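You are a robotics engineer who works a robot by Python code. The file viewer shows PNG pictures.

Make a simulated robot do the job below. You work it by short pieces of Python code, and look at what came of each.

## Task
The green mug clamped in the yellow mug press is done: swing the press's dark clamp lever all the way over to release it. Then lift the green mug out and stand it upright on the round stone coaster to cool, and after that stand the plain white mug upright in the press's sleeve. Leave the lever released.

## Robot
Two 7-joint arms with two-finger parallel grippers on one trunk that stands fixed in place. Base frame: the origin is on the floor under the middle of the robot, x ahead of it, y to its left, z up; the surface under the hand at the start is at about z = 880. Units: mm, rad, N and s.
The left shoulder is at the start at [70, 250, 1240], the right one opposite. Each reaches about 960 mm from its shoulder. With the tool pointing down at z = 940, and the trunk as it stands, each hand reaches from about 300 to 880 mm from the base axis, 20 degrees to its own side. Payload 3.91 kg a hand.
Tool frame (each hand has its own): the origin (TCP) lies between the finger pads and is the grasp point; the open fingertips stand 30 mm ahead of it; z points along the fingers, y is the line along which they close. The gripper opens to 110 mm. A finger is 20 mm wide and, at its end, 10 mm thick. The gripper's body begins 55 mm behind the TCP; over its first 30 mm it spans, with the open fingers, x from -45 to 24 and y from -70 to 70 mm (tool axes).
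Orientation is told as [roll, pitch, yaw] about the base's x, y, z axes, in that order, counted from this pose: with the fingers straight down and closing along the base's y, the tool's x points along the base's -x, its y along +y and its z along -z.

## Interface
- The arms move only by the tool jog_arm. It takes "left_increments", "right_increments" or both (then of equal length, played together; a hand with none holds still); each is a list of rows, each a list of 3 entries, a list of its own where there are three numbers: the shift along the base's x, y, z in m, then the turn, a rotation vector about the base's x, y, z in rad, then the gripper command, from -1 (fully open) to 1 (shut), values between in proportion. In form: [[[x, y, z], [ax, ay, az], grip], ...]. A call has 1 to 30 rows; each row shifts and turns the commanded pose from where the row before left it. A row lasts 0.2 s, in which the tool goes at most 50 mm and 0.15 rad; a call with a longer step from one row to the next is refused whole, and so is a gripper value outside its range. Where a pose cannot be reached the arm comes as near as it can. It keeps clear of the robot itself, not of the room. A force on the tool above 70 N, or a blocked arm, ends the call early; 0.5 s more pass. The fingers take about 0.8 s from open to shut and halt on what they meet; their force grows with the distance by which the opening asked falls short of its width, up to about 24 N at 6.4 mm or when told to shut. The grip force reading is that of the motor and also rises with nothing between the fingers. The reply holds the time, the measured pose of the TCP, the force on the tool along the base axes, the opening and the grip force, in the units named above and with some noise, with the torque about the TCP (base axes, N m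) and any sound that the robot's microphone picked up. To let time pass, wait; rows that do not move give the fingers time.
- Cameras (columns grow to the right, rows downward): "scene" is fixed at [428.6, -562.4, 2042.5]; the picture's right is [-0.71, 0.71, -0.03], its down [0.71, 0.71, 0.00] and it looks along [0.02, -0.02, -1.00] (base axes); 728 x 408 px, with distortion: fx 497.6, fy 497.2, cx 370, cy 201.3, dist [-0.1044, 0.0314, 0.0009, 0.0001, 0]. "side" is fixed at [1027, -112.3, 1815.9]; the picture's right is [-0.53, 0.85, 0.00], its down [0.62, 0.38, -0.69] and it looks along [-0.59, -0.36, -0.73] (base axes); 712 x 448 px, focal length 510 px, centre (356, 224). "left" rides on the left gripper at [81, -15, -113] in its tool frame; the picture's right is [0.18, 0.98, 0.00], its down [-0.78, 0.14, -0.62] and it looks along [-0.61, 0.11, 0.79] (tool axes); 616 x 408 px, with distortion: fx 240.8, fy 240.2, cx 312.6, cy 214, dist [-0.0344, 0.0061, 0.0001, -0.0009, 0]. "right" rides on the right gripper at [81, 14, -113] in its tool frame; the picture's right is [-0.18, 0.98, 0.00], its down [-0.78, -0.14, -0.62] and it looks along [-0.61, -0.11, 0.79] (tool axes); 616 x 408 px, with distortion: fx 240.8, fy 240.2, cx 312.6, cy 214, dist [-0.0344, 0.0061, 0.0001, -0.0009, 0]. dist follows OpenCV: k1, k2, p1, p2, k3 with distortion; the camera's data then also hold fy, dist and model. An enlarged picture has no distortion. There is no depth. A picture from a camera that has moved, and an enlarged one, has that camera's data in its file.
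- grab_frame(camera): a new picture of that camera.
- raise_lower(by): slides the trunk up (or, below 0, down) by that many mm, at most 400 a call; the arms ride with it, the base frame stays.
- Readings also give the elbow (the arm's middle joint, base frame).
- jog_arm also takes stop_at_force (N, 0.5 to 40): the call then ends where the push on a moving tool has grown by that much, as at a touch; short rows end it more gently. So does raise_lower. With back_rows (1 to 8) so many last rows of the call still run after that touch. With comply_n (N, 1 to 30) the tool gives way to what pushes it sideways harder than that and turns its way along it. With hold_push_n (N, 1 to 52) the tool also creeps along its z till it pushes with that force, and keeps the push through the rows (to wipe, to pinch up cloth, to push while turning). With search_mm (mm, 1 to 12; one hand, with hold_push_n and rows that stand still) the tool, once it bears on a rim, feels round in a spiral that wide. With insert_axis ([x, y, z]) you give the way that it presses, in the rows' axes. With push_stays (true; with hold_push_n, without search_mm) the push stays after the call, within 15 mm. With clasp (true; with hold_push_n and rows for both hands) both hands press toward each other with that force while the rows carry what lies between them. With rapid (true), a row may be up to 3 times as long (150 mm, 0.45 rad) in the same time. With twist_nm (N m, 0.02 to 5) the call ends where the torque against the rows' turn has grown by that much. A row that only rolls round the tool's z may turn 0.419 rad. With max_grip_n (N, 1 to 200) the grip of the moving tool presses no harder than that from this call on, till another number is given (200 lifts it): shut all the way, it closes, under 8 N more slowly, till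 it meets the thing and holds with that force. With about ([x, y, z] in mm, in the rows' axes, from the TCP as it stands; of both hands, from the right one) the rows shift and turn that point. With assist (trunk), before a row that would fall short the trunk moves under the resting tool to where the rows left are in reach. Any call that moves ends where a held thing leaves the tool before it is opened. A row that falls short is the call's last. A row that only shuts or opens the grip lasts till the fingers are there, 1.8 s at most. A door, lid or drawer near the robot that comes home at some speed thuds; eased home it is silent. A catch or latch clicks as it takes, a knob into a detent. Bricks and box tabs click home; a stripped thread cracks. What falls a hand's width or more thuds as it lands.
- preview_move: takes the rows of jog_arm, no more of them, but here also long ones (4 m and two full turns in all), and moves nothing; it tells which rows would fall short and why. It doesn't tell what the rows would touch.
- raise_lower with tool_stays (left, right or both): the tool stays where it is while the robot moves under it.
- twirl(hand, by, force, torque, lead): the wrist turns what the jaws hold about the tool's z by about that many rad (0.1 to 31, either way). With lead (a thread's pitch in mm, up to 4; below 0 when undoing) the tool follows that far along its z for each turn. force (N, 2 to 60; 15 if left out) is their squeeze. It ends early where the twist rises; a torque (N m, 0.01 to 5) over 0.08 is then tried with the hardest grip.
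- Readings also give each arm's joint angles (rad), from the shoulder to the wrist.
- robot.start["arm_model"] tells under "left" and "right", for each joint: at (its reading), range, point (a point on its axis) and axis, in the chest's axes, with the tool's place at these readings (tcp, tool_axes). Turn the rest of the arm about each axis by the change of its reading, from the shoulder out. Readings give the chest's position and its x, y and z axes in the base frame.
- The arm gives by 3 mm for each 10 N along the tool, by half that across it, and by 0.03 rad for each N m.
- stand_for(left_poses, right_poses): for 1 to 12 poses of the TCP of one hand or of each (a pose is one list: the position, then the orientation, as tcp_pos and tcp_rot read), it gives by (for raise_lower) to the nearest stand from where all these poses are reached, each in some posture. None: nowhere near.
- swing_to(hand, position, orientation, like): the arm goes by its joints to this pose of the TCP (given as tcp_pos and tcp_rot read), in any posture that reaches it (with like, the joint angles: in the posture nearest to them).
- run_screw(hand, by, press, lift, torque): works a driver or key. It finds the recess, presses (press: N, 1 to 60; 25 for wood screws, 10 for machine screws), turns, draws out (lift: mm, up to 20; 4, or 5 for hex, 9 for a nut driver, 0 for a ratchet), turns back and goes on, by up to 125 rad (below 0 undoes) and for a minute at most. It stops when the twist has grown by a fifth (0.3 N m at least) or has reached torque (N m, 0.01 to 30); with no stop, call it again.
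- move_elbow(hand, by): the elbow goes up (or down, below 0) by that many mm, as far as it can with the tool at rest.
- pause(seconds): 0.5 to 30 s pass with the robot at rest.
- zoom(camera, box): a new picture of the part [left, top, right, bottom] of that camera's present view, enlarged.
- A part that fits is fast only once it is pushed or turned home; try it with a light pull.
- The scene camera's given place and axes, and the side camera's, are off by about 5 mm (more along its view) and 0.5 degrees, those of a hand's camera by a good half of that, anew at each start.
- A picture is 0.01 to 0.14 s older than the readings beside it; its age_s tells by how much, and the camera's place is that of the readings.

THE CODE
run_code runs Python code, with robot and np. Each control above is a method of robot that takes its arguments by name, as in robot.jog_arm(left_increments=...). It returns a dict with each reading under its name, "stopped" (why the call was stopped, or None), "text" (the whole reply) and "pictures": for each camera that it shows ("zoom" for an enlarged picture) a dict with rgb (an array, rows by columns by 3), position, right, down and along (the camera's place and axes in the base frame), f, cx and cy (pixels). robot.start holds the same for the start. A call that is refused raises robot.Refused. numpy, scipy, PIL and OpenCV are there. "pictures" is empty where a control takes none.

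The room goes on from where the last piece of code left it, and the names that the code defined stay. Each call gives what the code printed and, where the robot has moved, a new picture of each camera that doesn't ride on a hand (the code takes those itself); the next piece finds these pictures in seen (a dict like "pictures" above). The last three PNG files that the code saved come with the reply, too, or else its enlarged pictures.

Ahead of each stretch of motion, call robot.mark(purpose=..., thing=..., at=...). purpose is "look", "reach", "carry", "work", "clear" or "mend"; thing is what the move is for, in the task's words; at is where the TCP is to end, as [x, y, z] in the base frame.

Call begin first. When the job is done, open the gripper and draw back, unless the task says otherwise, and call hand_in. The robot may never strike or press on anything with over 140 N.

Request:
begin()

```text
The code runs in /workdir/runs/start0.
clock: 0.0
left_tcp_pos: [571.5, -80.7, 1313.8]
left_tcp_rot: [0.002, 0.001, 0.001]
left_contact_force: [0.0, 0.9, -0.1]
left_moment: [0.0, -0.04, -0.01]
left_grip_width: 109.7
left_grasp_force: 0.0
left_joint angles: [1.953, 0.056, -1.401, 1.23, -1.262, 1.864, -1.887]
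left_elbow: [440.3, 251.3, 1392.8]
right_tcp_pos: [469.1, -489.7, 1253.7]
right_tcp_rot: [0.0, 0.001, -0.001]
right_contact_force: [-0.3, -0.1, -0.2]
right_moment: [-0.02, -0.03, 0.03]
right_grip_width: 110.1
right_grasp_force: 0.2
right_joint angles: [1.988, 1.353, -1.492, 1.82, -1.349, 2.014, -2.621]
right_elbow: [168.9, -635.4, 1283.9]
trunk travel left (down, up): [-675.0, 265.0]
chest position: [4.0, -2.5, 1240.1]
chest axes: [[1.0, 0.0, -0.0036], [0.0, 1.0, 0.0021], [0.0036, -0.0021, 1.0]]
at 0 s; pictures: scene, side
```

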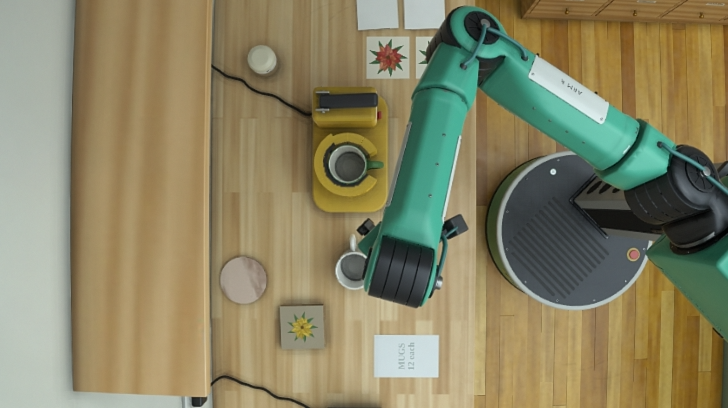

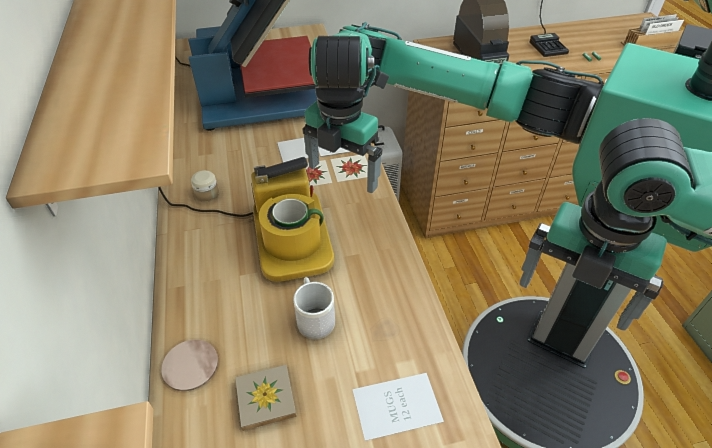

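```python
import numpy as np, cv2
from PIL import Image
print(robot.start.keys())
for k,v in robot.start['pictures'].items():
    print(k,{a:b for a,b in v.items() if a!='rgb'})
print(robot.start['arm_model'])
z1=robot.zoom(camera='scene',box=[270,70,430,230])
z2=robot.zoom(camera='side',box=[220,140,380,300])
for z in (z1,z2):
    print({a:b for a,b in z['pictures']['zoom'].items() if a!='rgb'}, z['pictures']['zoom']['rgb'].shape)
```

```text
dict_keys(['stopped', 'text', 'clock', 'left_tcp_pos', 'left_tcp_rot', 'left_contact_force', 'left_moment', 'left_grip_width', 'left_grasp_force', 'left_joint angles', 'left_elbow', 'right_tcp_pos', 'right_tcp_rot', 'right_contact_force', 'right_moment', 'right_grip_width', 'right_grasp_force', 'right_joint angles', 'right_elbow', 'trunk travel left (down, up)', 'chest position', 'chest axes', 'pictures', 'arm_model'])
scene {'position': array([ 428.6, -562.4, 2042.5]), 'right': array([-0.7069,  0.7069, -0.0264]), 'down': array([0.707 , 0.7072, 0.0034]), 'along': array([ 0.0211, -0.0163, -0.9996]), 'f': 497.6, 'cx': 370.0, 'cy': 201.3, 'fy': 497.2, 'dist': array([-1.044e-01,  3.140e-02,  9.000e-04,  1.000e-04,  0.000e+00]), 'model': 'radial', 'age_s': 0.127}
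right {'position': array([ 388.6, -475.6, 1366.3]), 'right': array([1.788e-01, 9.839e-01, 4.000e-04]), 'down': array([ 0.7766, -0.1413,  0.6139]), 'along': array([ 0.6041, -0.1095, -0.7894]), 'f': 240.8, 'cx': 312.6, 'cy': 214.0, 'fy': 240.2, 'dist': array([-0.0344,  0.0061,  0.0001, -0.0009,  0.    ]), 'model': 'radial', 'age_s': 0.111}
left {'position': array([ 491.5,  -93. , 1425.4]), 'right': array([-1.778e-01,  9.840e-01,  7.000e-04]), 'down': array([0.7751, 0.1396, 0.6162]), 'along': array([ 0.6064,  0.1101, -0.7875]), 'f': 240.8, 'cx': 312.6, 'cy': 214.0, 'fy': 240.2, 'dist': array([-0.0344,  0.0061,  0.0001, -0.0009,  0.    ]), 'model': 'radial', 'age_s': 0.131}
side {'position': array([1027. , -112.3, 1815.9]), 'right': array([-0.5262,  0.8504,  0.    ]), 'down': array([ 0.6166,  0.3815, -0.6887]), 'along': array([-0.5857, -0.3624, -0.7251]), 'f': 509.9, 'cx': 356.0, 'cy': 224.0, 'age_s': 0.13}
{'left': {'at': [1.95337, 0.05515, -1.4015, 1.23133, -1.26205, 1.86401, -1.88635], 'range': [[-1.15192, 2.96706], [-0.40143, 2.56563], [-2.56563, 2.56563], [0.03491, 2.51327], [-2.86234, 2.86234], [-2.00713, 2.00713], [-3.00197, 3.00197]], 'point': [[65.5, 177.0, 0.2], [65.5, 252.6, 0.0], [176.5, 259.3, 45.2], [435.3, 255.3, 154.0], [487.8, 155.2, 194.7], [562.2, -73.5, 268.6], [562.5, -73.7, 213.6]], 'axis': [[0.0, -1.0, 0.0021], [-0.3767, 0.0019, 0.9263], [-0.9249, -0.0559, -0.376], [0.3799, -0.1701, -0.9092], [-0.2956, 0.9091, -0.2936], [0.9505, 0.3106, 0.0049], [-0.0061, 0.0031, 1.0]], 'slides': [False, False, False, False, False, False, False], 'tcp': [563.3, -74.1, 78.6], 'tool_axes': [[-1.0, -0.0003, -0.0061], [-0.0003, 1.0, -0.0031], [0.0061, -0.0031, -1.0]]}, 'right': {'at': [1.9888, 1.35193, -1.49295, 1.81951, -1.35001, 2.01359, -2.62079], 'range': [[-1.15192, 2.96706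], [-0.40143, 2.56563], [-2.56563, 2.56563], [0.03491, 2.51327], [-2.86234, 2.86234], [-2.00713, 2.00713], [-3.00197, 3.00197]], 'point': [[65.5, -171.8, 0.9], [65.5, -247.4, 1.1], [89.3, -364.5, 12.0], [161.9, -633.5, 46.8], [262.4, -597.9, 102.0], [459.0, -484.5, 210.7], [459.3, -484.6, 155.7]], 'axis': [[0.0, -1.0, 0.0021], [0.4092, -0.0019, -0.9125], [0.1981, -0.976, 0.0909], [-0.4771, -0.015, 0.8787], [0.7811, 0.451, 0.4319], [-0.4975, 0.8675, -0.006], [0.0062, -0.0034, -1.0]], 'slides': [False, False, False, False, False, False, False], 'tcp': [460.1, -485.1, 20.7], 'tool_axes': [[-1.0, 0.0002, -0.0062], [0.0002, 1.0, -0.0034], [0.0062, -0.0034, -1.0]]}}
{'position': array([ 428.6, -562.4, 2042.5]), 'right': array([-0.7069,  0.7069, -0.0264]), 'down': array([0.707 , 0.7072, 0.0034]), 'along': array([ 0.0211, -0.0163, -0.9996]), 'f': 1255.9, 'cx': 415.2, 'cy': 335.8, 'age_s': 0.127} (409, 728, 3)
{'position': array([1027. , -112.3, 1815.9]), 'right': array([-0.5262,  0.8504,  0.    ]), 'down': array([ 0.6166,  0.3815, -0.6887]), 'along': array([-0.5857, -0.3624, -0.7251]), 'f': 1427.7, 'cx': 512.8, 'cy': 235.2, 'age_s': 0.13} (448, 712, 3)
at 0 s; pictures: 002_zoom.png, 003_zoom.png
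```

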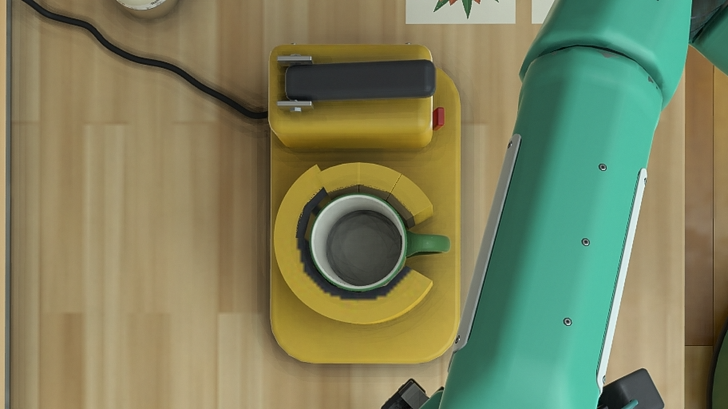

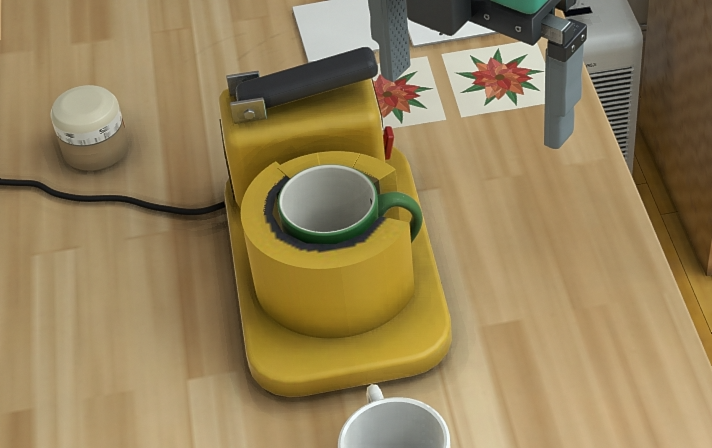

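```python
import os
def save(p,name,scale=1):
    im=Image.fromarray(p['rgb'])
    if scale!=1: im=im.resize((int(im.width*scale),int(im.height*scale)),Image.LANCZOS)
    im.save(name)
P={}
def zoom(cam,box,key,scale=1.5):
    r=robot.zoom(camera=cam,box=box); p=r['pictures']['zoom']; P[key]=p; save(p,key+'.png',scale); return p
def grab(cam,key,scale=2):
    r=robot.grab_frame(camera=cam); p=r['pictures'][cam]; P[key]=p; save(p,key+'.png',scale); return p
zoom('scene',[295,75,400,135],'sc_lever',1.5)
zoom('side',[235,145,335,208],'sd_lever',1.5)
grab('right','r0')
```

```text
at 0 s; pictures: sc_lever.png, sd_lever.png, r0.png
```

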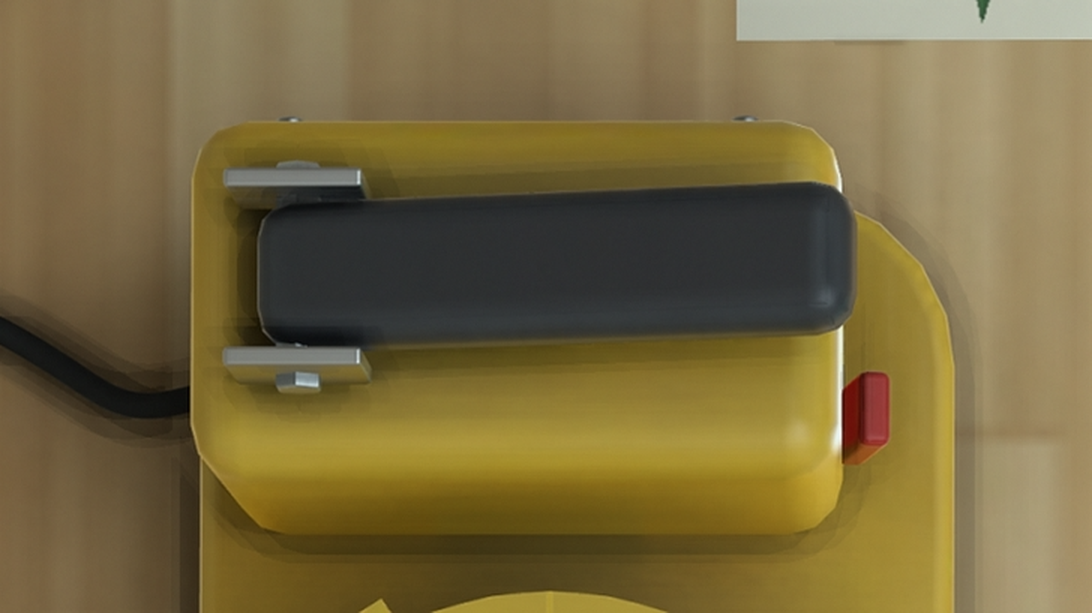

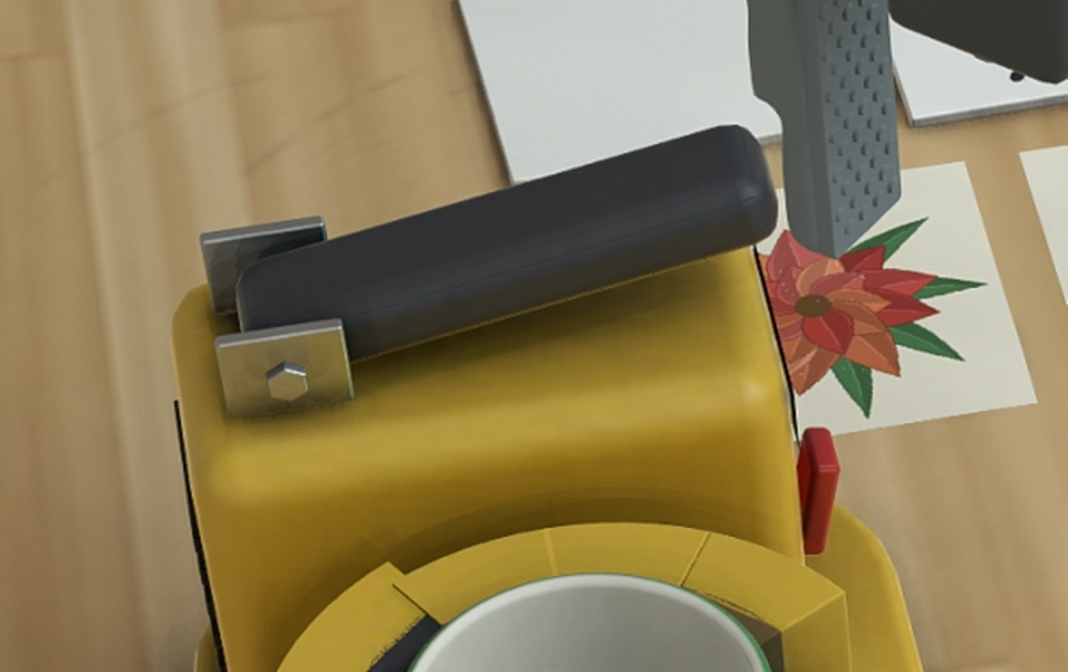

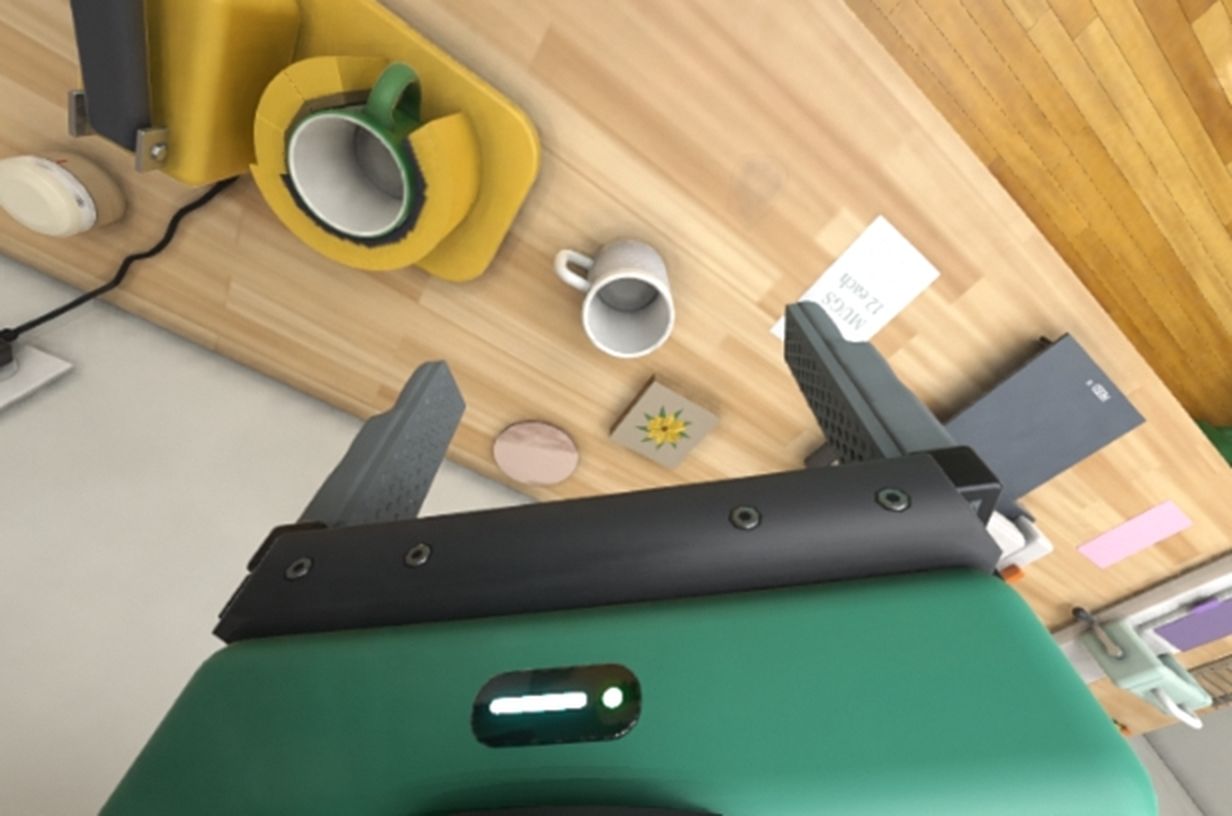

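```python
zoom('scene',[295,125,410,205],'sc_mug',1.5)
zoom('side',[240,180,350,260],'sd_mug',1.5)
zoom('right',[100,10,280,150],'r_mug',1.5)
for k in P: print(k,P[k]['rgb'].shape,{a:b for a,b in P[k].items() if a!='rgb'})
```

```text
sc_lever (409, 728, 3) {'position': array([ 428.6, -562.4, 2042.5]), 'right': array([-0.7069,  0.7069, -0.0264]), 'down': array([0.707 , 0.7072, 0.0034]), 'along': array([ 0.0211, -0.0163, -0.9996]), 'f': 3327.6, 'cx': 515.9, 'cy': 853.5, 'age_s': 0.127}
sd_lever (448, 712, 3) {'position': array([1027. , -112.3, 1815.9]), 'right': array([-0.5262,  0.8504,  0.    ]), 'down': array([ 0.6166,  0.3815, -0.6887]), 'along': array([-0.5857, -0.3624, -0.7251]), 'f': 3625.9, 'cx': 860.9, 'cy': 561.8, 'age_s': 0.13}
r0 (408, 616, 3) {'position': array([ 388.6, -475.6, 1366.3]), 'right': array([1.788e-01, 9.839e-01, 4.000e-04]), 'down': array([ 0.7766, -0.1413,  0.6139]), 'along': array([ 0.6041, -0.1095, -0.7894]), 'f': 240.8, 'cx': 312.6, 'cy': 214.0, 'fy': 240.2, 'dist': array([-0.0344,  0.0061,  0.0001, -0.0009,  0.    ]), 'model': 'radial', 'age_s': 0.111}
sc_mug (409, 728, 3) {'position': array([ 428.6, -562.4, 2042.5]), 'right': array([-0.7069,  0.7069, -0.0264]), 'down': array([0.707 , 0.7072, 0.0034]), 'along': array([ 0.0211, -0.0163, -0.9996]), 'f': 2528.2, 'cx': 453.4, 'cy': 389.9, 'age_s': 0.127}
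sd_mug (448, 712, 3) {'position': array([1027. , -112.3, 1815.9]), 'right': array([-0.5262,  0.8504,  0.    ]), 'down': array([ 0.6166,  0.3815, -0.6887]), 'along': array([-0.5857, -0.3624, -0.7251]), 'f': 2855.4, 'cx': 697.6, 'cy': 246.4, 'age_s': 0.13}
r_mug (411, 616, 3) {'position': array([ 388.6, -475.6, 1366.3]), 'right': array([1.788e-01, 9.839e-01, 4.000e-04]), 'down': array([ 0.7766, -0.1413,  0.6139]), 'along': array([ 0.6041, -0.1095, -0.7894]), 'f': 666.5, 'cx': 658.5, 'cy': 588.6, 'age_s': 0.111}
at 0 s; pictures: sc_mug.png, sd_mug.png, r_mug.png
```

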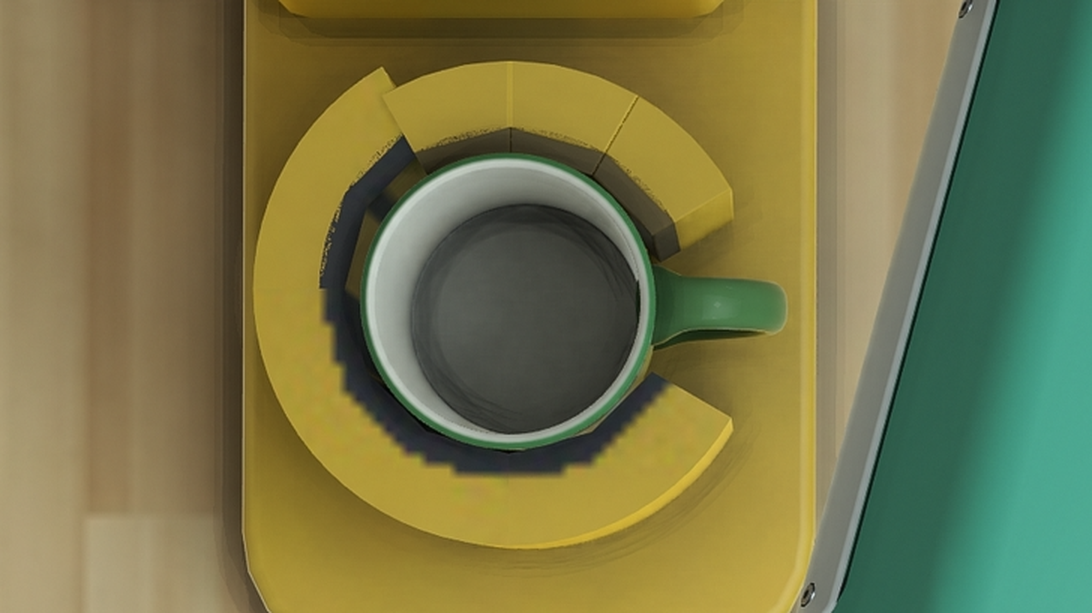

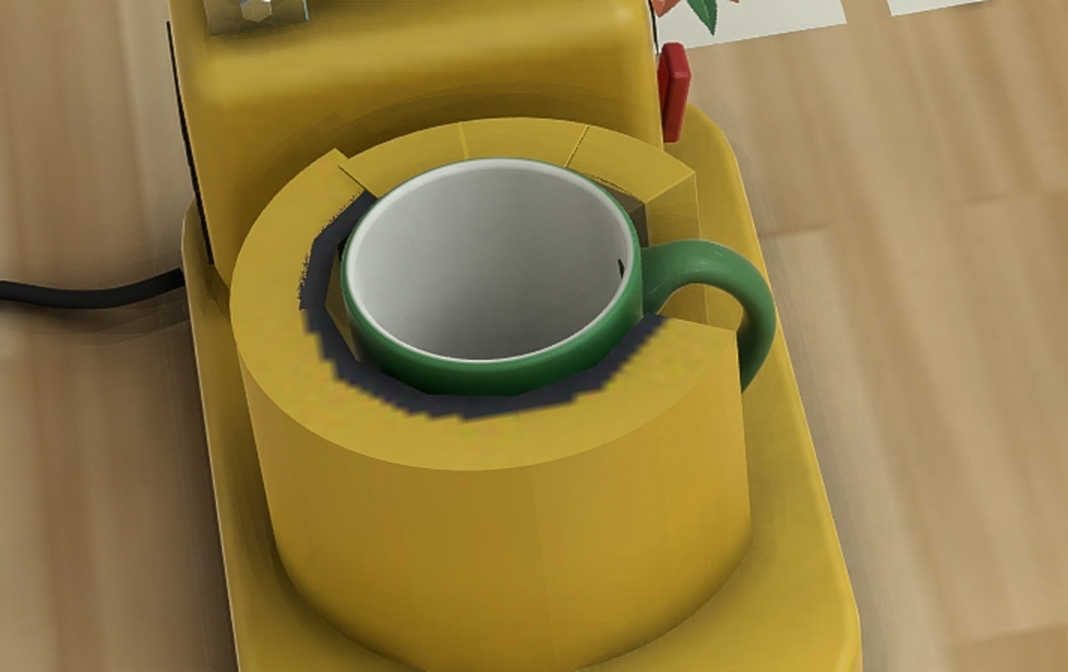

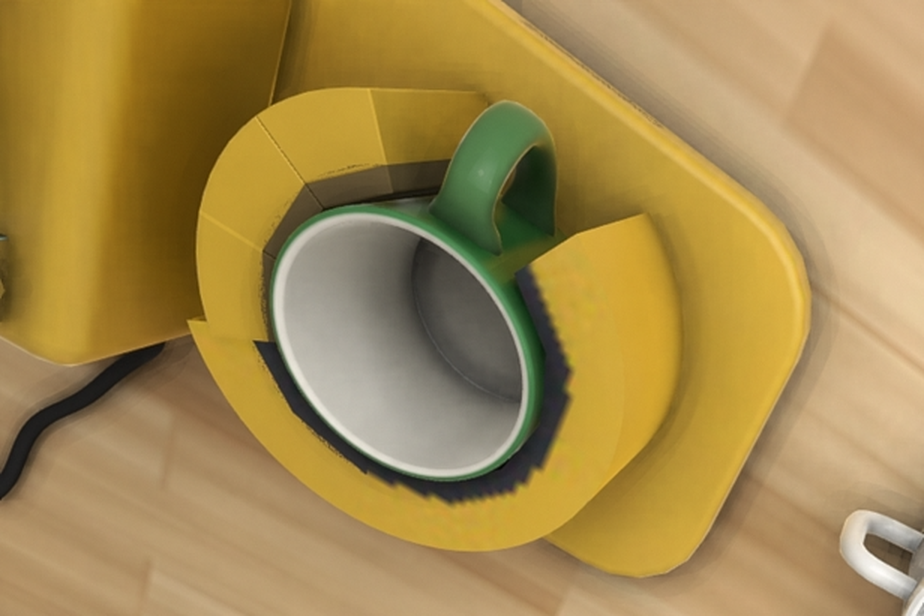

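```python
zoom('scene',[205,215,385,325],'sc_w',1.5)
zoom('side',[150,265,360,400],'sd_w',1.5)
zoom('right',[230,100,370,260],'r_w',1.5)
```

```text
at 0 s; pictures: sc_w.png, sd_w.png, r_w.png
```

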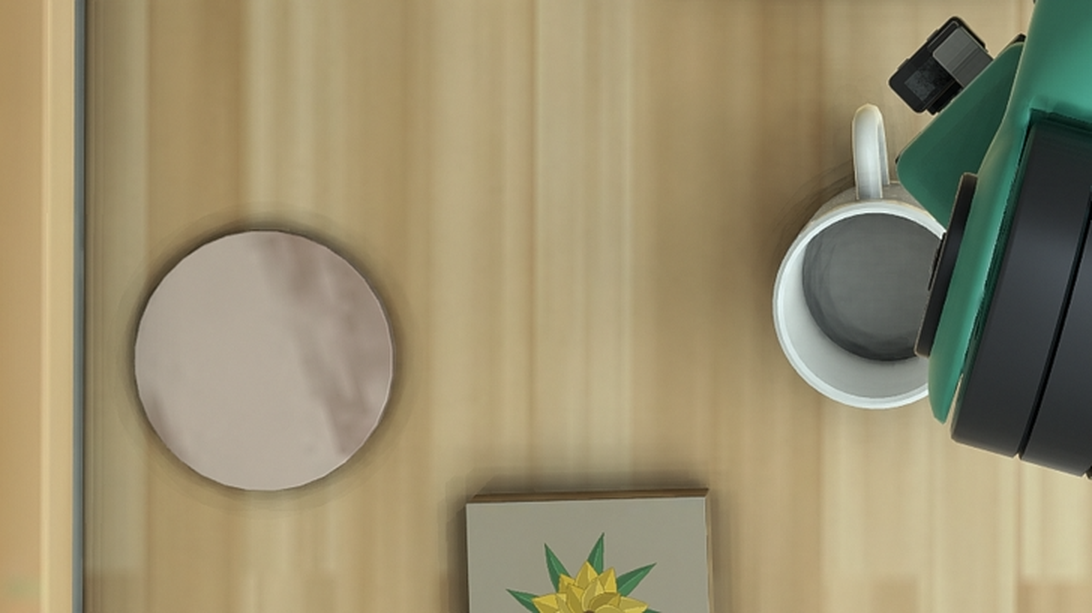

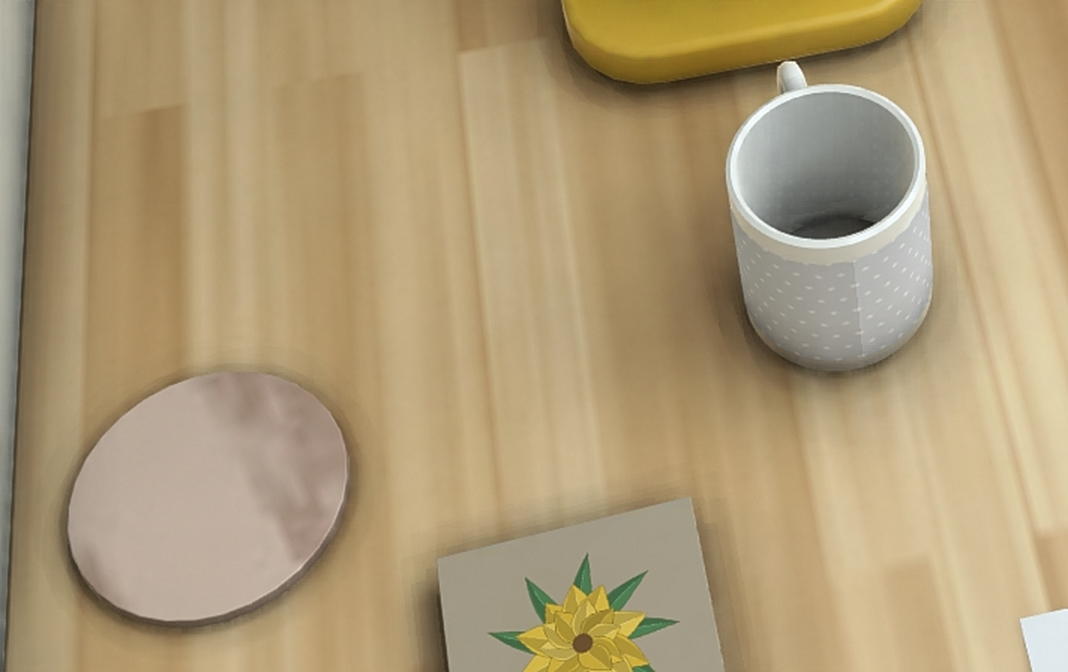

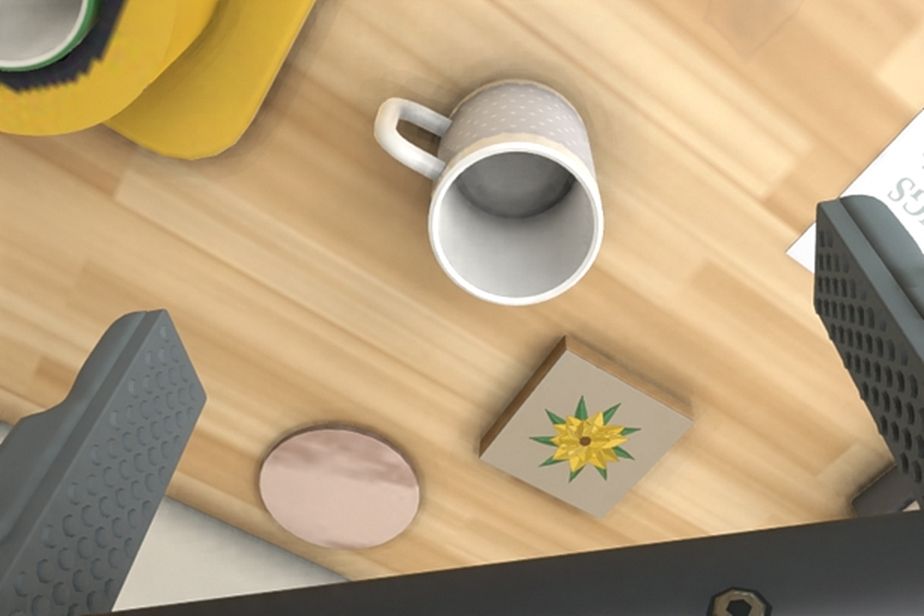

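```python
from scipy.optimize import least_squares
from scipy.spatial.transform import Rotation as Rot
np.set_printoptions(precision=1,suppress=True)
SC={k:1.5 for k in P}; SC['r0']=2
def ray(key,px,py):
    p=P[key]; s=SC.get(key,1.5)
    x=(px+0.5)/s-0.5; y=(py+0.5)/s-0.5
    if 'dist' in p:
        K=np.array([[p['f'],0,p['cx']],[0,p['fy'],p['cy']],[0,0,1]])
        a,b=cv2.undistortPoints(np.array([[[x,y]]],float),K,p['dist'])[0,0]
    else:
        a=(x-p['cx'])/p['f']; b=(y-p['cy'])/p['f']
    d=a*p['right']+b*p['down']+p['along']
    return np.array(p['position'],float),d/np.linalg.norm(d)
def proj(key,X):
    p=P[key]; s=SC.get(key,1.5)
    X=np.atleast_2d(X)-p['position']
    c=np.stack([X@p['right'],X@p['down'],X@p['along']],1)
    if 'dist' in p:
        K=np.array([[p['f'],0,p['cx']],[0,p['fy'],p['cy']],[0,0,1]])
        uv=cv2.projectPoints(c,np.zeros(3),np.zeros(3),K,p['dist'])[0][:,0]
    else:
        uv=np.stack([c[:,0]/c[:,2]*p['f']+p['cx'],c[:,1]/c[:,2]*p['f']+p['cy']],1)
    return (uv+0.5)*s-0.5
def tri(*obs):
    A=np.zeros((3,3));b=np.zeros(3);R=[]
    for o in obs:
        c,d=ray(*o);M=np.eye(3)-np.outer(d,d);A+=M;b+=M@c;R.append((c,M))
    X=np.linalg.solve(A,b)
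    return X,[round(float(np.linalg.norm(M@(X-c))),1) for c,M in R]
def onz(key,px,py,z):
    c,d=ray(key,px,py);return c+d*(z-c[2])/d[2]
U=np.array([-1,1,0])/2**.5; V=np.array([1,1,0])/2**.5; Z=np.array([0,0,1.])
def uv(X): X=np.array(X); return np.array([X@U,X@V,X[2]])
def xyz(u,v,z): return u*U+v*V+z*Z
def show(n,r): print(n,r[0],'uv',uv(r[0]),r[1])
show('bolt',tri(('sc_lever',297,382),('sd_lever',287,382),('r0',158,152)))
show('bolt',tri(('sc_lever',297,382),('sd_lever',287,382)))
show('near cheek TL',tri(('sc_lever',224,362),('sd_lever',218,348)))
show('near cheek TR',tri(('sc_lever',361,362),('sd_lever',342,329)))
show('far cheek TL',tri(('sc_lever',225,170),('sd_lever',202,234)))
show('far cheek TR',tri(('sc_lever',362,169),('sd_lever',322,216)))
show('lever tip near corner',tri(('sc_lever',828,298),('sd_lever',755,190)))
show('red top',tri(('sc_lever',875,376),('sd_lever',818,432)))
show('sleeve corner',tri(('sc_mug',383,67),('sd_mug',336,149),('r_mug',188,320)))
show('sleeve corner2',tri(('sc_mug',730,417),('sd_mug',737,331),('r_mug',578,233)))
show('jaw corner',tri(('sc_mug',731,190),('sd_mug',695,173),('r_mug',370,89)))
show('box corner',tri(('sc_w',706,496),('sd_w',690,498),('r_w',566,349)))
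show('box corner2',tri(('sc_w',467,504),('sd_w',438,559),('r_w',480,457)))
show('flower',tri(('sc_w',593,615),('sd_w',582,643),('r_w',585,441)))
def fitc(obs,x0,fixz=None):
    def res(q):
        r=[]
        for key,pts in obs.items():
            for p in pts:
                X=onz(key,*p,q[2] if fixz is None else fixz); r.append(np.hypot(*(X[:2]-q[:2]))-q[3])
        return r
    s=least_squares(res,x0); return s.x,np.std(s.fun)
G={'sc_mug':[(361,300),(508,153),(656,300),(508,447),(404,196),(612,196),(404,404),(612,404)],
   'sd_mug':[(343,270),(500,156),(640,250),(490,365),(378,195),(600,183),(380,330),(600,322)],
   'r_mug':[(272,300),(360,206),(460,255),(532,380),(440,479),(320,410),(500,462)]}
print('green',fitc(G,[430,-650,1000,40]))
for k in G: print(k,fitc({k:G[k]},[430,-650,1000,40],fixz=1010))
W={'sc_w':[(773,305),(878,201),(880,409),(803,232),(803,378)],
   'sd_w':[(727,170),(830,84),(925,160),(825,248),(757,108),(900,108),(755,224),(898,222)],
   'r_w':[(429,222),(515,142),(603,220),(517,305),(455,165),(578,165),(455,281),(578,281)]}
print('white',fitc(W,[570,-420,980,40]))
C={'sc_w':[(135,360),(263,230),(393,360),(263,490),(172,268),(355,268),(172,452),(355,452)],
   'sd_w':[(68,515),(240,371),(348,465),(180,621),(130,410),(315,396),(95,588),(290,573)],
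   'r_w':[(260,480),(330,429),(419,493),(345,548),(285,526),(395,452)]}
print('coaster',fitc(C,[780,-600,890,50]))
```

```text
bolt [ 382.2 -776.2 1020.2] uv [-819.1 -278.6 1020.2] [7.3, 4.7, 5.4]
bolt [ 385.8 -774.1 1022.1] uv [-820.2 -274.5 1022.1] [5.4, 5.4]
near cheek TL [ 393.8 -785.1 1032.8] uv [-833.6 -276.7 1032.8] [5.5, 5.5]
near cheek TR [ 374.4 -765.7 1032.7] uv [-806.2 -276.7 1032.7] [5.0, 5.0]
far cheek TL [ 366.1 -812.4 1033.2] uv [-833.3 -315.5 1033.2] [5.5, 5.5]
far cheek TR [ 346.8 -793.3 1032.9] uv [-806.1 -315.7 1032.9] [4.9, 4.9]
lever tip near corner [ 300.7 -706.1 1045.6] uv [-711.9 -286.7 1045.6] [4.5, 4.5]
red top [ 296.4 -697.7  974.5] uv [-702.9 -283.7  974.5] [4.5, 4.5]
sleeve corner [ 400.9 -736.1 1000.5] uv [-804.  -237.  1000.5] [7.1, 4.7, 5.3]
sleeve corner2 [ 401.4 -601.4 1001.3] uv [-709.  -141.4 1001.3] [7.0, 4.8, 5.9]
jaw corner [ 358.1 -644.6 1002.9] uv [-709.  -202.5 1002.9] [6.2, 4.6, 5.4]
box corner [ 689.3 -489.4  900.9] uv [-833.4  141.3  900.9] [10.2, 6.7, 7.9]
box corner2 [ 761.9 -557.2  901.3] uv [-932.8  144.7  901.3] [11.4, 7.6, 7.9]
flower [ 759.  -487.4  902.2] uv [-881.3  192.   902.2] [9.5, 6.8, 7.2]
green (array([ 421.8, -665.7, 1011.8,   39.3]), np.float64(4.36140671648072))
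sc_mug (array([ 428.7, -667.4, 1000. ,   40.1]), np.float64(0.09527963229073962))
sd_mug (array([ 418.4, -662.7,  999.9,   39.2]), np.float64(0.634642646262997))
r_mug (array([ 417. , -670. , 2268.2,   38.6]), np.float64(0.5900073617121097))
white (array([ 570. , -499.5,  977.6,   41.1]), np.float64(5.2221614187238705))
coaster (array([ 784.5, -659.4,  891.3,   55.2]), np.float64(6.622787362925727))
at 0 s; pictures: none, as the robot has not moved
```

```python
grab('left','l0')
zoom('side',[295,120,395,200],'sd_rf',1.5)
zoom('side',[505,215,675,340],'sd_lf',1.5)
```

```text
at 0 s; pictures: l0.png, sd_rf.png, sd_lf.png
```

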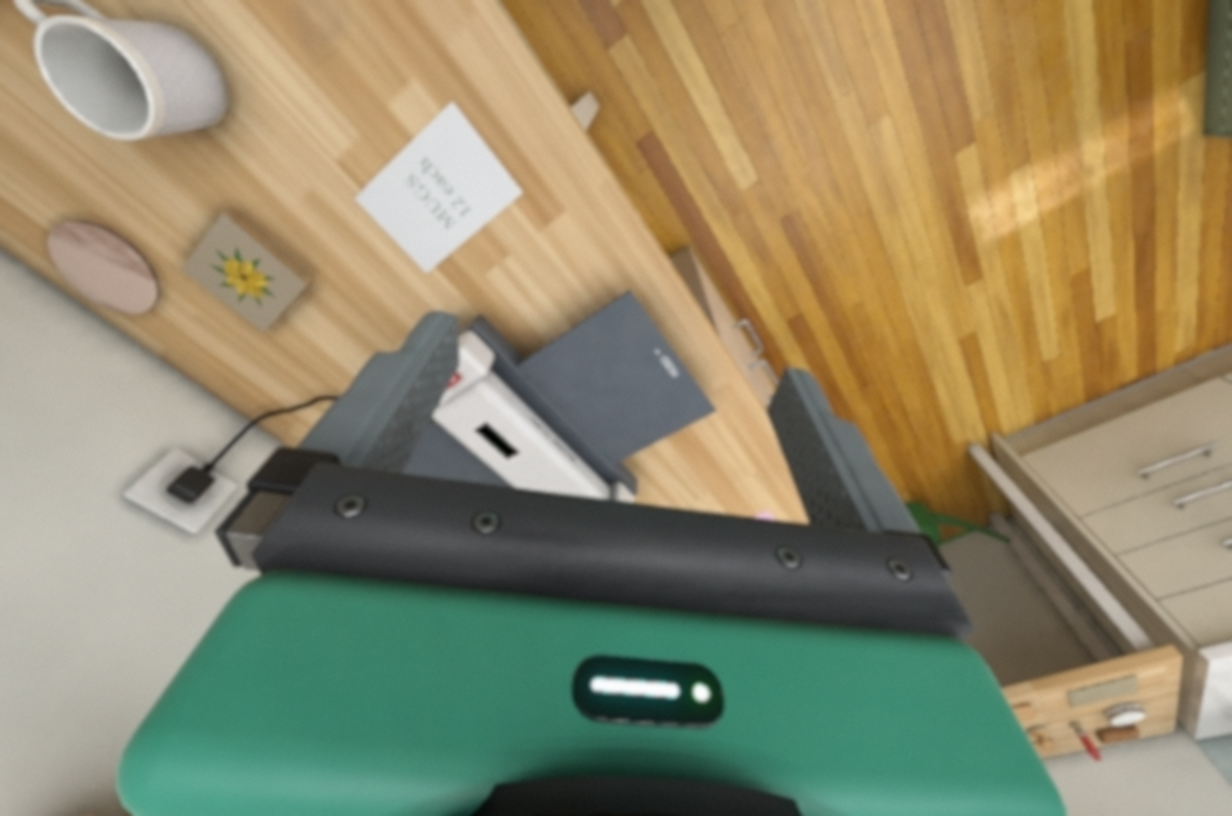

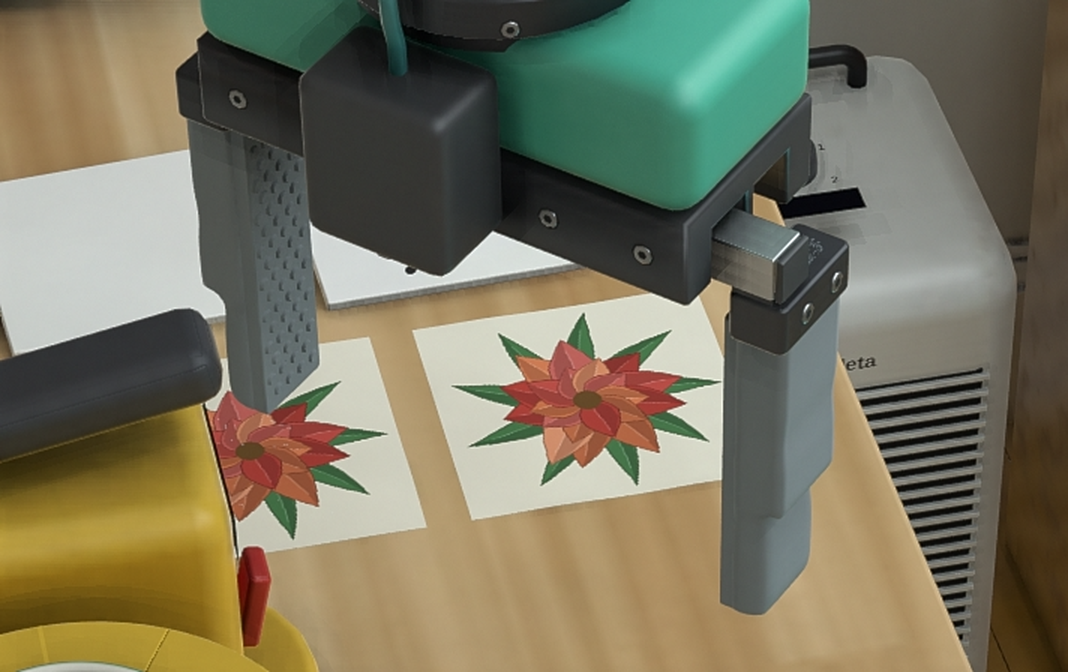

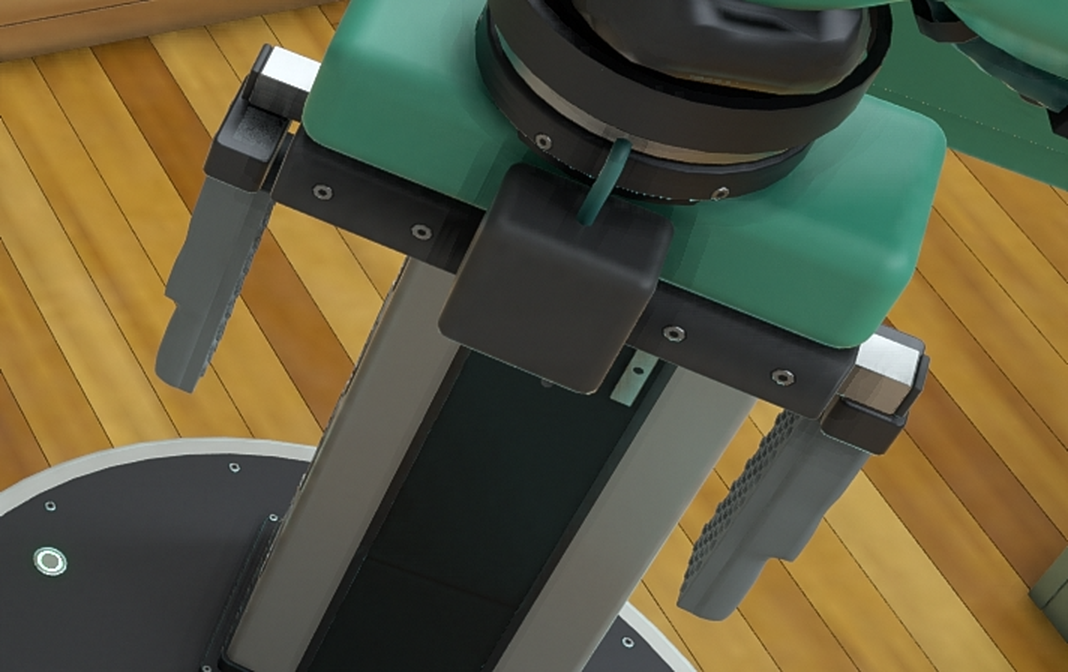

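```python
SC['l0']=2
def Rtool(rpy): return Rot.from_euler('xyz',rpy).as_matrix()@np.diag([-1.,1,-1])
s=robot.start
for hand,keys in (('right',['sd_rf','r0','r_w','sc_w']),('left',['sd_lf','l0'])):
    Rm=Rtool(s[hand+'_tcp_rot']);p=np.array(s[hand+'_tcp_pos'])
    for k in keys:
        print(hand,k,[ (a,b,proj(k,p+Rm@np.array([a,b,30]))[0].round(0).tolist()) for b in (-55,55) for a in (-10,10)])
zoom('scene',[270,290,450,400],'sc_p',1.5)
zoom('side',[225,345,455,448],'sd_p',1.5)
zoom('right',[290,90,490,250],'r_p',1.5)
```

```text
right sd_rf [(-10, -55, [252.0, 425.0]), (10, -55, [306.0, 373.0]), (-10, 55, [696.0, 612.0]), (10, 55, [747.0, 556.0])]
right r0 [(-10, -55, [483.0, 408.0]), (10, -55, [462.0, 361.0]), (-10, 55, [791.0, 361.0]), (10, 55, [793.0, 306.0])]
right r_w [(-10, -55, [238.0, 400.0]), (10, -55, [198.0, 310.0]), (-10, 55, [828.0, 310.0]), (10, 55, [832.0, 205.0])]
right sc_w [(-10, -55, [959.0, 76.0]), (10, -55, [1006.0, 29.0]), (-10, 55, [1217.0, 335.0]), (10, 55, [1264.0, 288.0])]
left sd_lf [(-10, -55, [174.0, 396.0]), (10, -55, [201.0, 339.0]), (-10, 55, [649.0, 604.0]), (10, 55, [669.0, 540.0])]
left l0 [(-10, -55, [453.0, 359.0]), (10, -55, [451.0, 304.0]), (-10, 55, [765.0, 406.0]), (10, 55, [785.0, 359.0])]
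at 0 s; pictures: sc_p.png, sd_p.png, r_p.png
```

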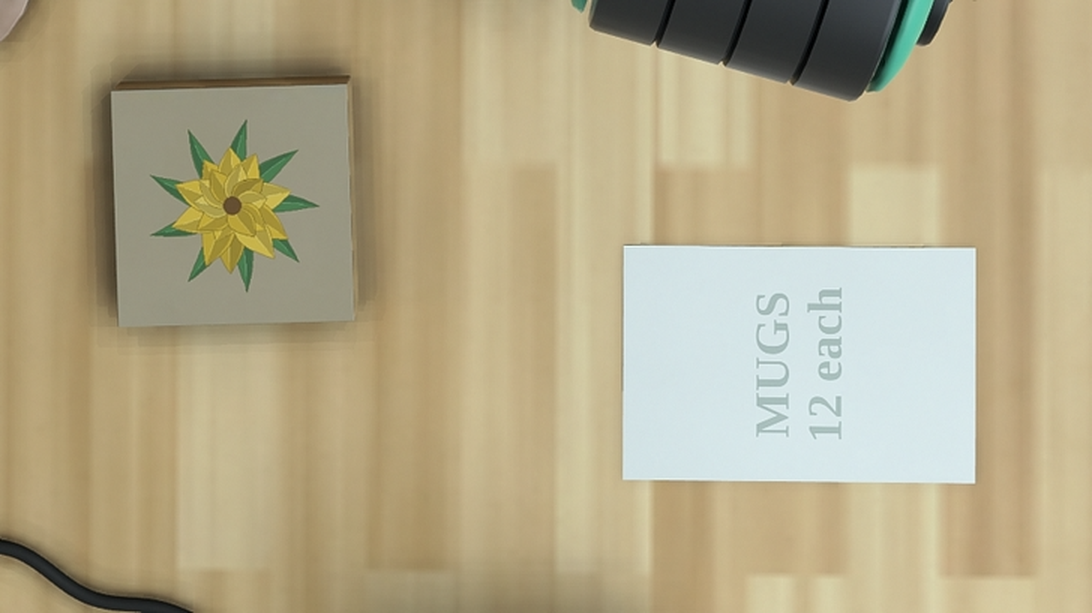

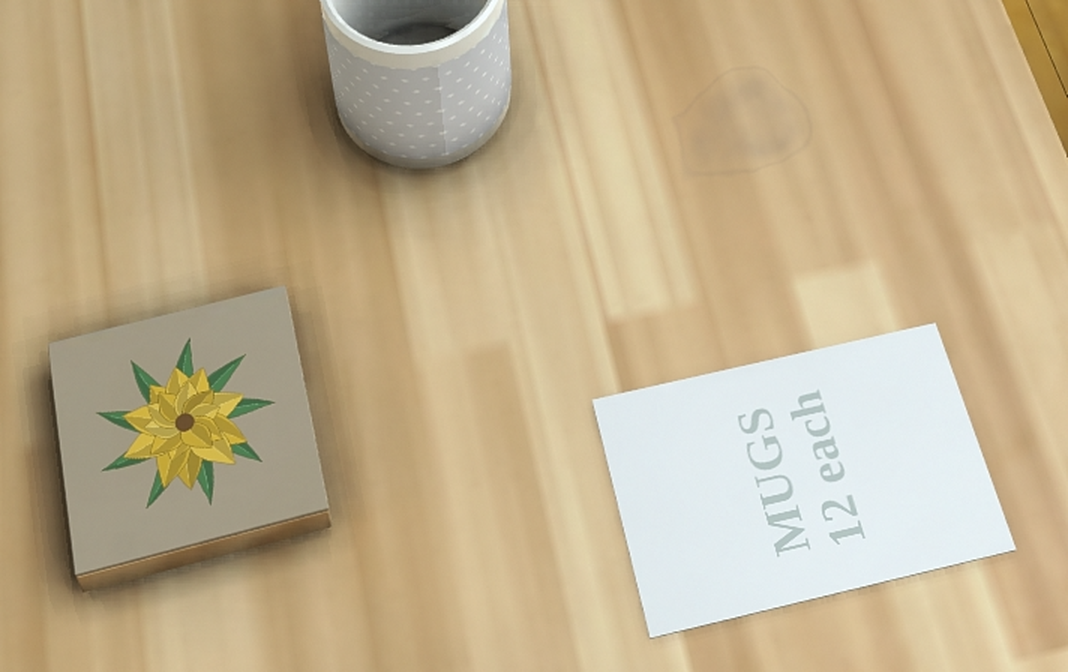

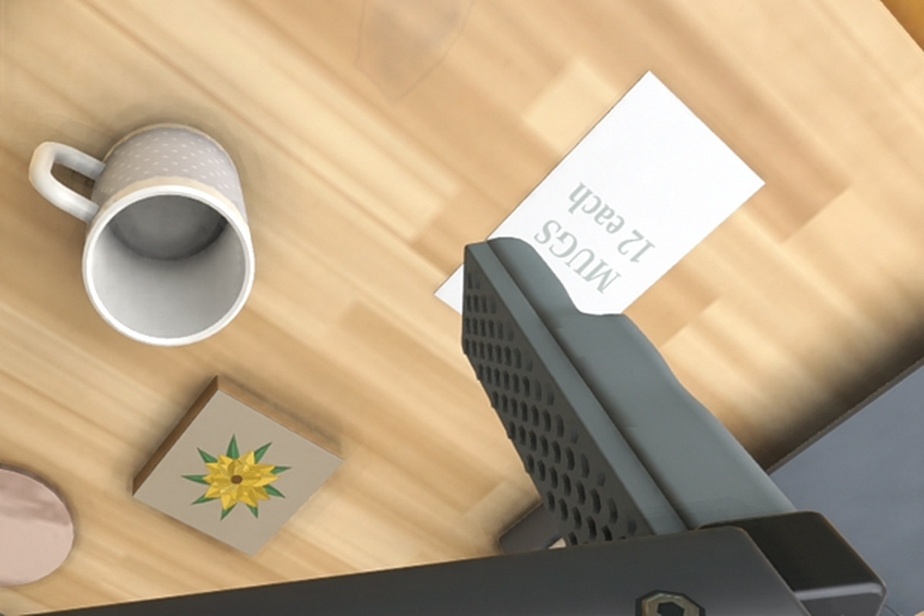

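```python
import copy
P0=copy.deepcopy(P)
def camof(k):
    if k.startswith('sc'): return 'scene'
    if k.startswith('sd'): return 'side'
    return 'right' if k.startswith('r') else 'left'
cams=['scene','side','right','left']
CORR={c:np.zeros(6) for c in cams}
def applyc(k):
    p0=P0[k];q=CORR[camof(k)]
    B=np.stack([p0['right'],p0['down'],p0['along']],1)
    Bn=B@Rot.from_rotvec(q[3:]).as_matrix()
    p=dict(p0);p['position']=np.array(p0['position'])+B@q[:3];p['right'],p['down'],p['along']=Bn.T;P[k]=p
pts=[
 [('sc_lever',297,382),('sd_lever',287,382),('r0',158,152)],
 [('sc_lever',224,362),('sd_lever',218,348)],
 [('sc_lever',362,169),('sd_lever',322,216)],
 [('sc_mug',383,67),('sd_mug',336,149),('r_mug',188,320)],
 [('sc_mug',730,417),('sd_mug',737,331),('r_mug',578,233)],
 [('sc_mug',731,190),('sd_mug',695,173),('r_mug',370,89)],
 [('sc_mug',637,96),('sd_mug',588,126),('r_mug',258,117)],
 [('sc_mug',510,62),('sd_mug',461,122),('r_mug',200,212)],
 [('sc_p',347,84),('sd_p',286,287),('r_p',218,388)],
 [('sc_p',111,91),('sd_p',49,343),('r_p',133,496),('l0',184,268)],
 [('sc_p',232,205),('sd_p',185,422),('r_p',236,479),('l0',243,275)],
 [('sc_p',354,320),('sd_p',328,511),('r_p',342,461),('l0',305,286)],
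 [('sc_p',119,326),('sd_p',76,576),('r_p',251,555),('l0',266,331)],
 [('sc_p',624,246),('sd_p',593,400),('r_p',435,294),('l0',357,200)],
 [('sc_p',976,248),('sd_p',935,323),('r_p',650,71),('l0',452,101)],
 [('sc_p',975,483),('sd_p',1015,549),('r_p',764,182),('l0',522,191)],
 [('sc_p',623,479),('sd_p',650,637),('l0',427,272)],
]
fing=[('right',-1,-1,'r_w',206,399),('right',1,-1,'r_w',163,310),('right',-1,1,'r_w',814,310),('right',1,1,'r_w',817,204),
('right',-1,-1,'sd_rf',272,412),('right',1,-1,'sd_rf',319,363),('right',-1,1,'sd_rf',721,603),
('left',-1,-1,'sd_lf',191,393),('left',-1,1,'sd_lf',677,604),('left',1,1,'l0',787,370),('left',-1,1,'l0',767,410),('left',1,-1,'l0',457,316)]
X0=np.array([tri(*o)[0] for o in pts])
def res(q):
    for i,c in enumerate(cams): CORR[c]=q[6*i:6*i+6]*np.array([1,1,1,1e-3,1e-3,1e-3])
    for k in P0: applyc(k)
    r=[]
    for i,c in enumerate(cams):
        sg=np.array([4,4,7,7,7,7.]) if i<2 else np.array([2.5,2.5,3,4,4,4.])
        r+=list(q[6*i:6*i+6]/sg)
    hw,hg,tz=q[24:27]; r+=[(hw-10)/1,(hg-55)/2,(tz-30)/1]
    X=q[27:].reshape(-1,3)
    for x,o in zip(X,pts):
        for k,a,b in o: r+=list((proj(k,x)[0]-[a,b])/1.5)
    for x in X[-4:]: r.append((x[2]-X[-4:,2].mean())/0.5)
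    for h,a,b,k,px,py in fing:
        x=np.array(s[h+'_tcp_pos'])+Rtool(s[h+'_tcp_rot'])@np.array([a*hw,b*hg,tz])
        r+=list((proj(k,x)[0]-[px,py])/3)
    return np.array(r)
sol=least_squares(res,np.r_[np.zeros(24),10,55,30,X0.ravel()])
r=res(sol.x);print(sol.x[:24].reshape(4,6),sol.x[24:27]);print(np.sqrt(np.mean(r**2)),np.abs(r).max())
for x in sol.x[27:].reshape(-1,3): print(x,uv(x))
for n,o,x0 in (('green',G,[430,-650,1000,40]),('white',W,[570,-420,980,40]),('coaster',C,[780,-600,890,50])):
    f=fitc(o,x0);print(n,f,uv(f[0][:3]))
show('near cheek TR',tri(('sc_lever',361,362),('sd_lever',342,329)))
show('far cheek TL',tri(('sc_lever',225,170),('sd_lever',202,234)))
show('lever tip near corner',tri(('sc_lever',828,298),('sd_lever',755,190)))
show('red top',tri(('sc_lever',875,376),('sd_lever',818,432)))
```

```text
[[ 0.5  0.8 17.6  7.7  5.  -3.7]
 [-2.2 -2.3  2.7 -4.2 -2.4  0.6]
 [ 3.4  0.   3.   0.9  5.1 -2.9]
 [-0.7 -2.2 -3.8 -1.4 -2.  -0.4]] [ 9.6 55.7 29.6]
0.5361539849973105 2.50860286567715
[ 381.4 -778.1 1013. ] [-819.9 -280.5 1013. ]
[ 389.6 -789.  1023.9] [-833.3 -282.4 1023.9]
[ 342.8 -797.  1024.3] [-806.  -321.2 1024.3]
[ 399.9 -737.9  993.1] [-804.6 -239.1  993.1]
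[ 399.7 -603.1  993.7] [-709.1 -143.8  993.7]
[ 356.2 -647.   994.1] [-709.4 -205.7  994.1]
[ 356.3 -683.2  993.8] [-735.1 -231.1  993.8]
[ 374.3 -714.   994.7] [-769.6 -240.3  994.7]
[ 686.  -489.3  896.9] [-831.1  139.1  896.9]
[ 758.8 -556.9  897.9] [-930.3  142.8  897.9]
[ 755.9 -487.3  898.9] [-879.   189.9  898.9]
[ 754.3 -417.1  897.3] [-828.3  238.5  897.3]
[ 826.6 -484.5  896.5] [-927.1  241.9  896.5]
[ 654.1 -356.1  880.9] [-714.3  210.8  880.9]
[ 548.1 -250.9  880.9] [-564.9  210.2  880.9]
[ 618.2 -180.7  880.8] [-564.9  309.4  880.8]
[ 724.1 -286.2  880.9] [-714.4  309.7  880.9]
green (array([ 420.3, -667.3, 1005.5,   39.2]), np.float64(0.6530625744279959)) [-769.1 -174.6 1005.5]
white (array([ 569.1, -500.3,  974.4,   39.9]), np.float64(0.3912981469818921)) [-756.2   48.7  974.4]
coaster (array([ 781. , -660. ,  885.7,   54.4]), np.float64(0.5470346144567878)) [-1018.9    85.5   885.7]
near cheek TR [ 370.2 -769.7 1023.9] uv [-806.  -282.5 1023.9] [0.1, 0.1]
far cheek TL [ 362.2 -816.1 1024.6] uv [-833.2 -320.9 1024.6] [0.2, 0.2]
lever tip near corner [ 296.4 -710.2 1036.9] uv [-711.8 -292.6 1036.9] [0.1, 0.1]
red top [ 291.3 -702.4  964.3] uv [-702.7 -290.7  964.3] [0.0, 0.0]
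at 0 s; pictures: none, as the robot has not moved
```

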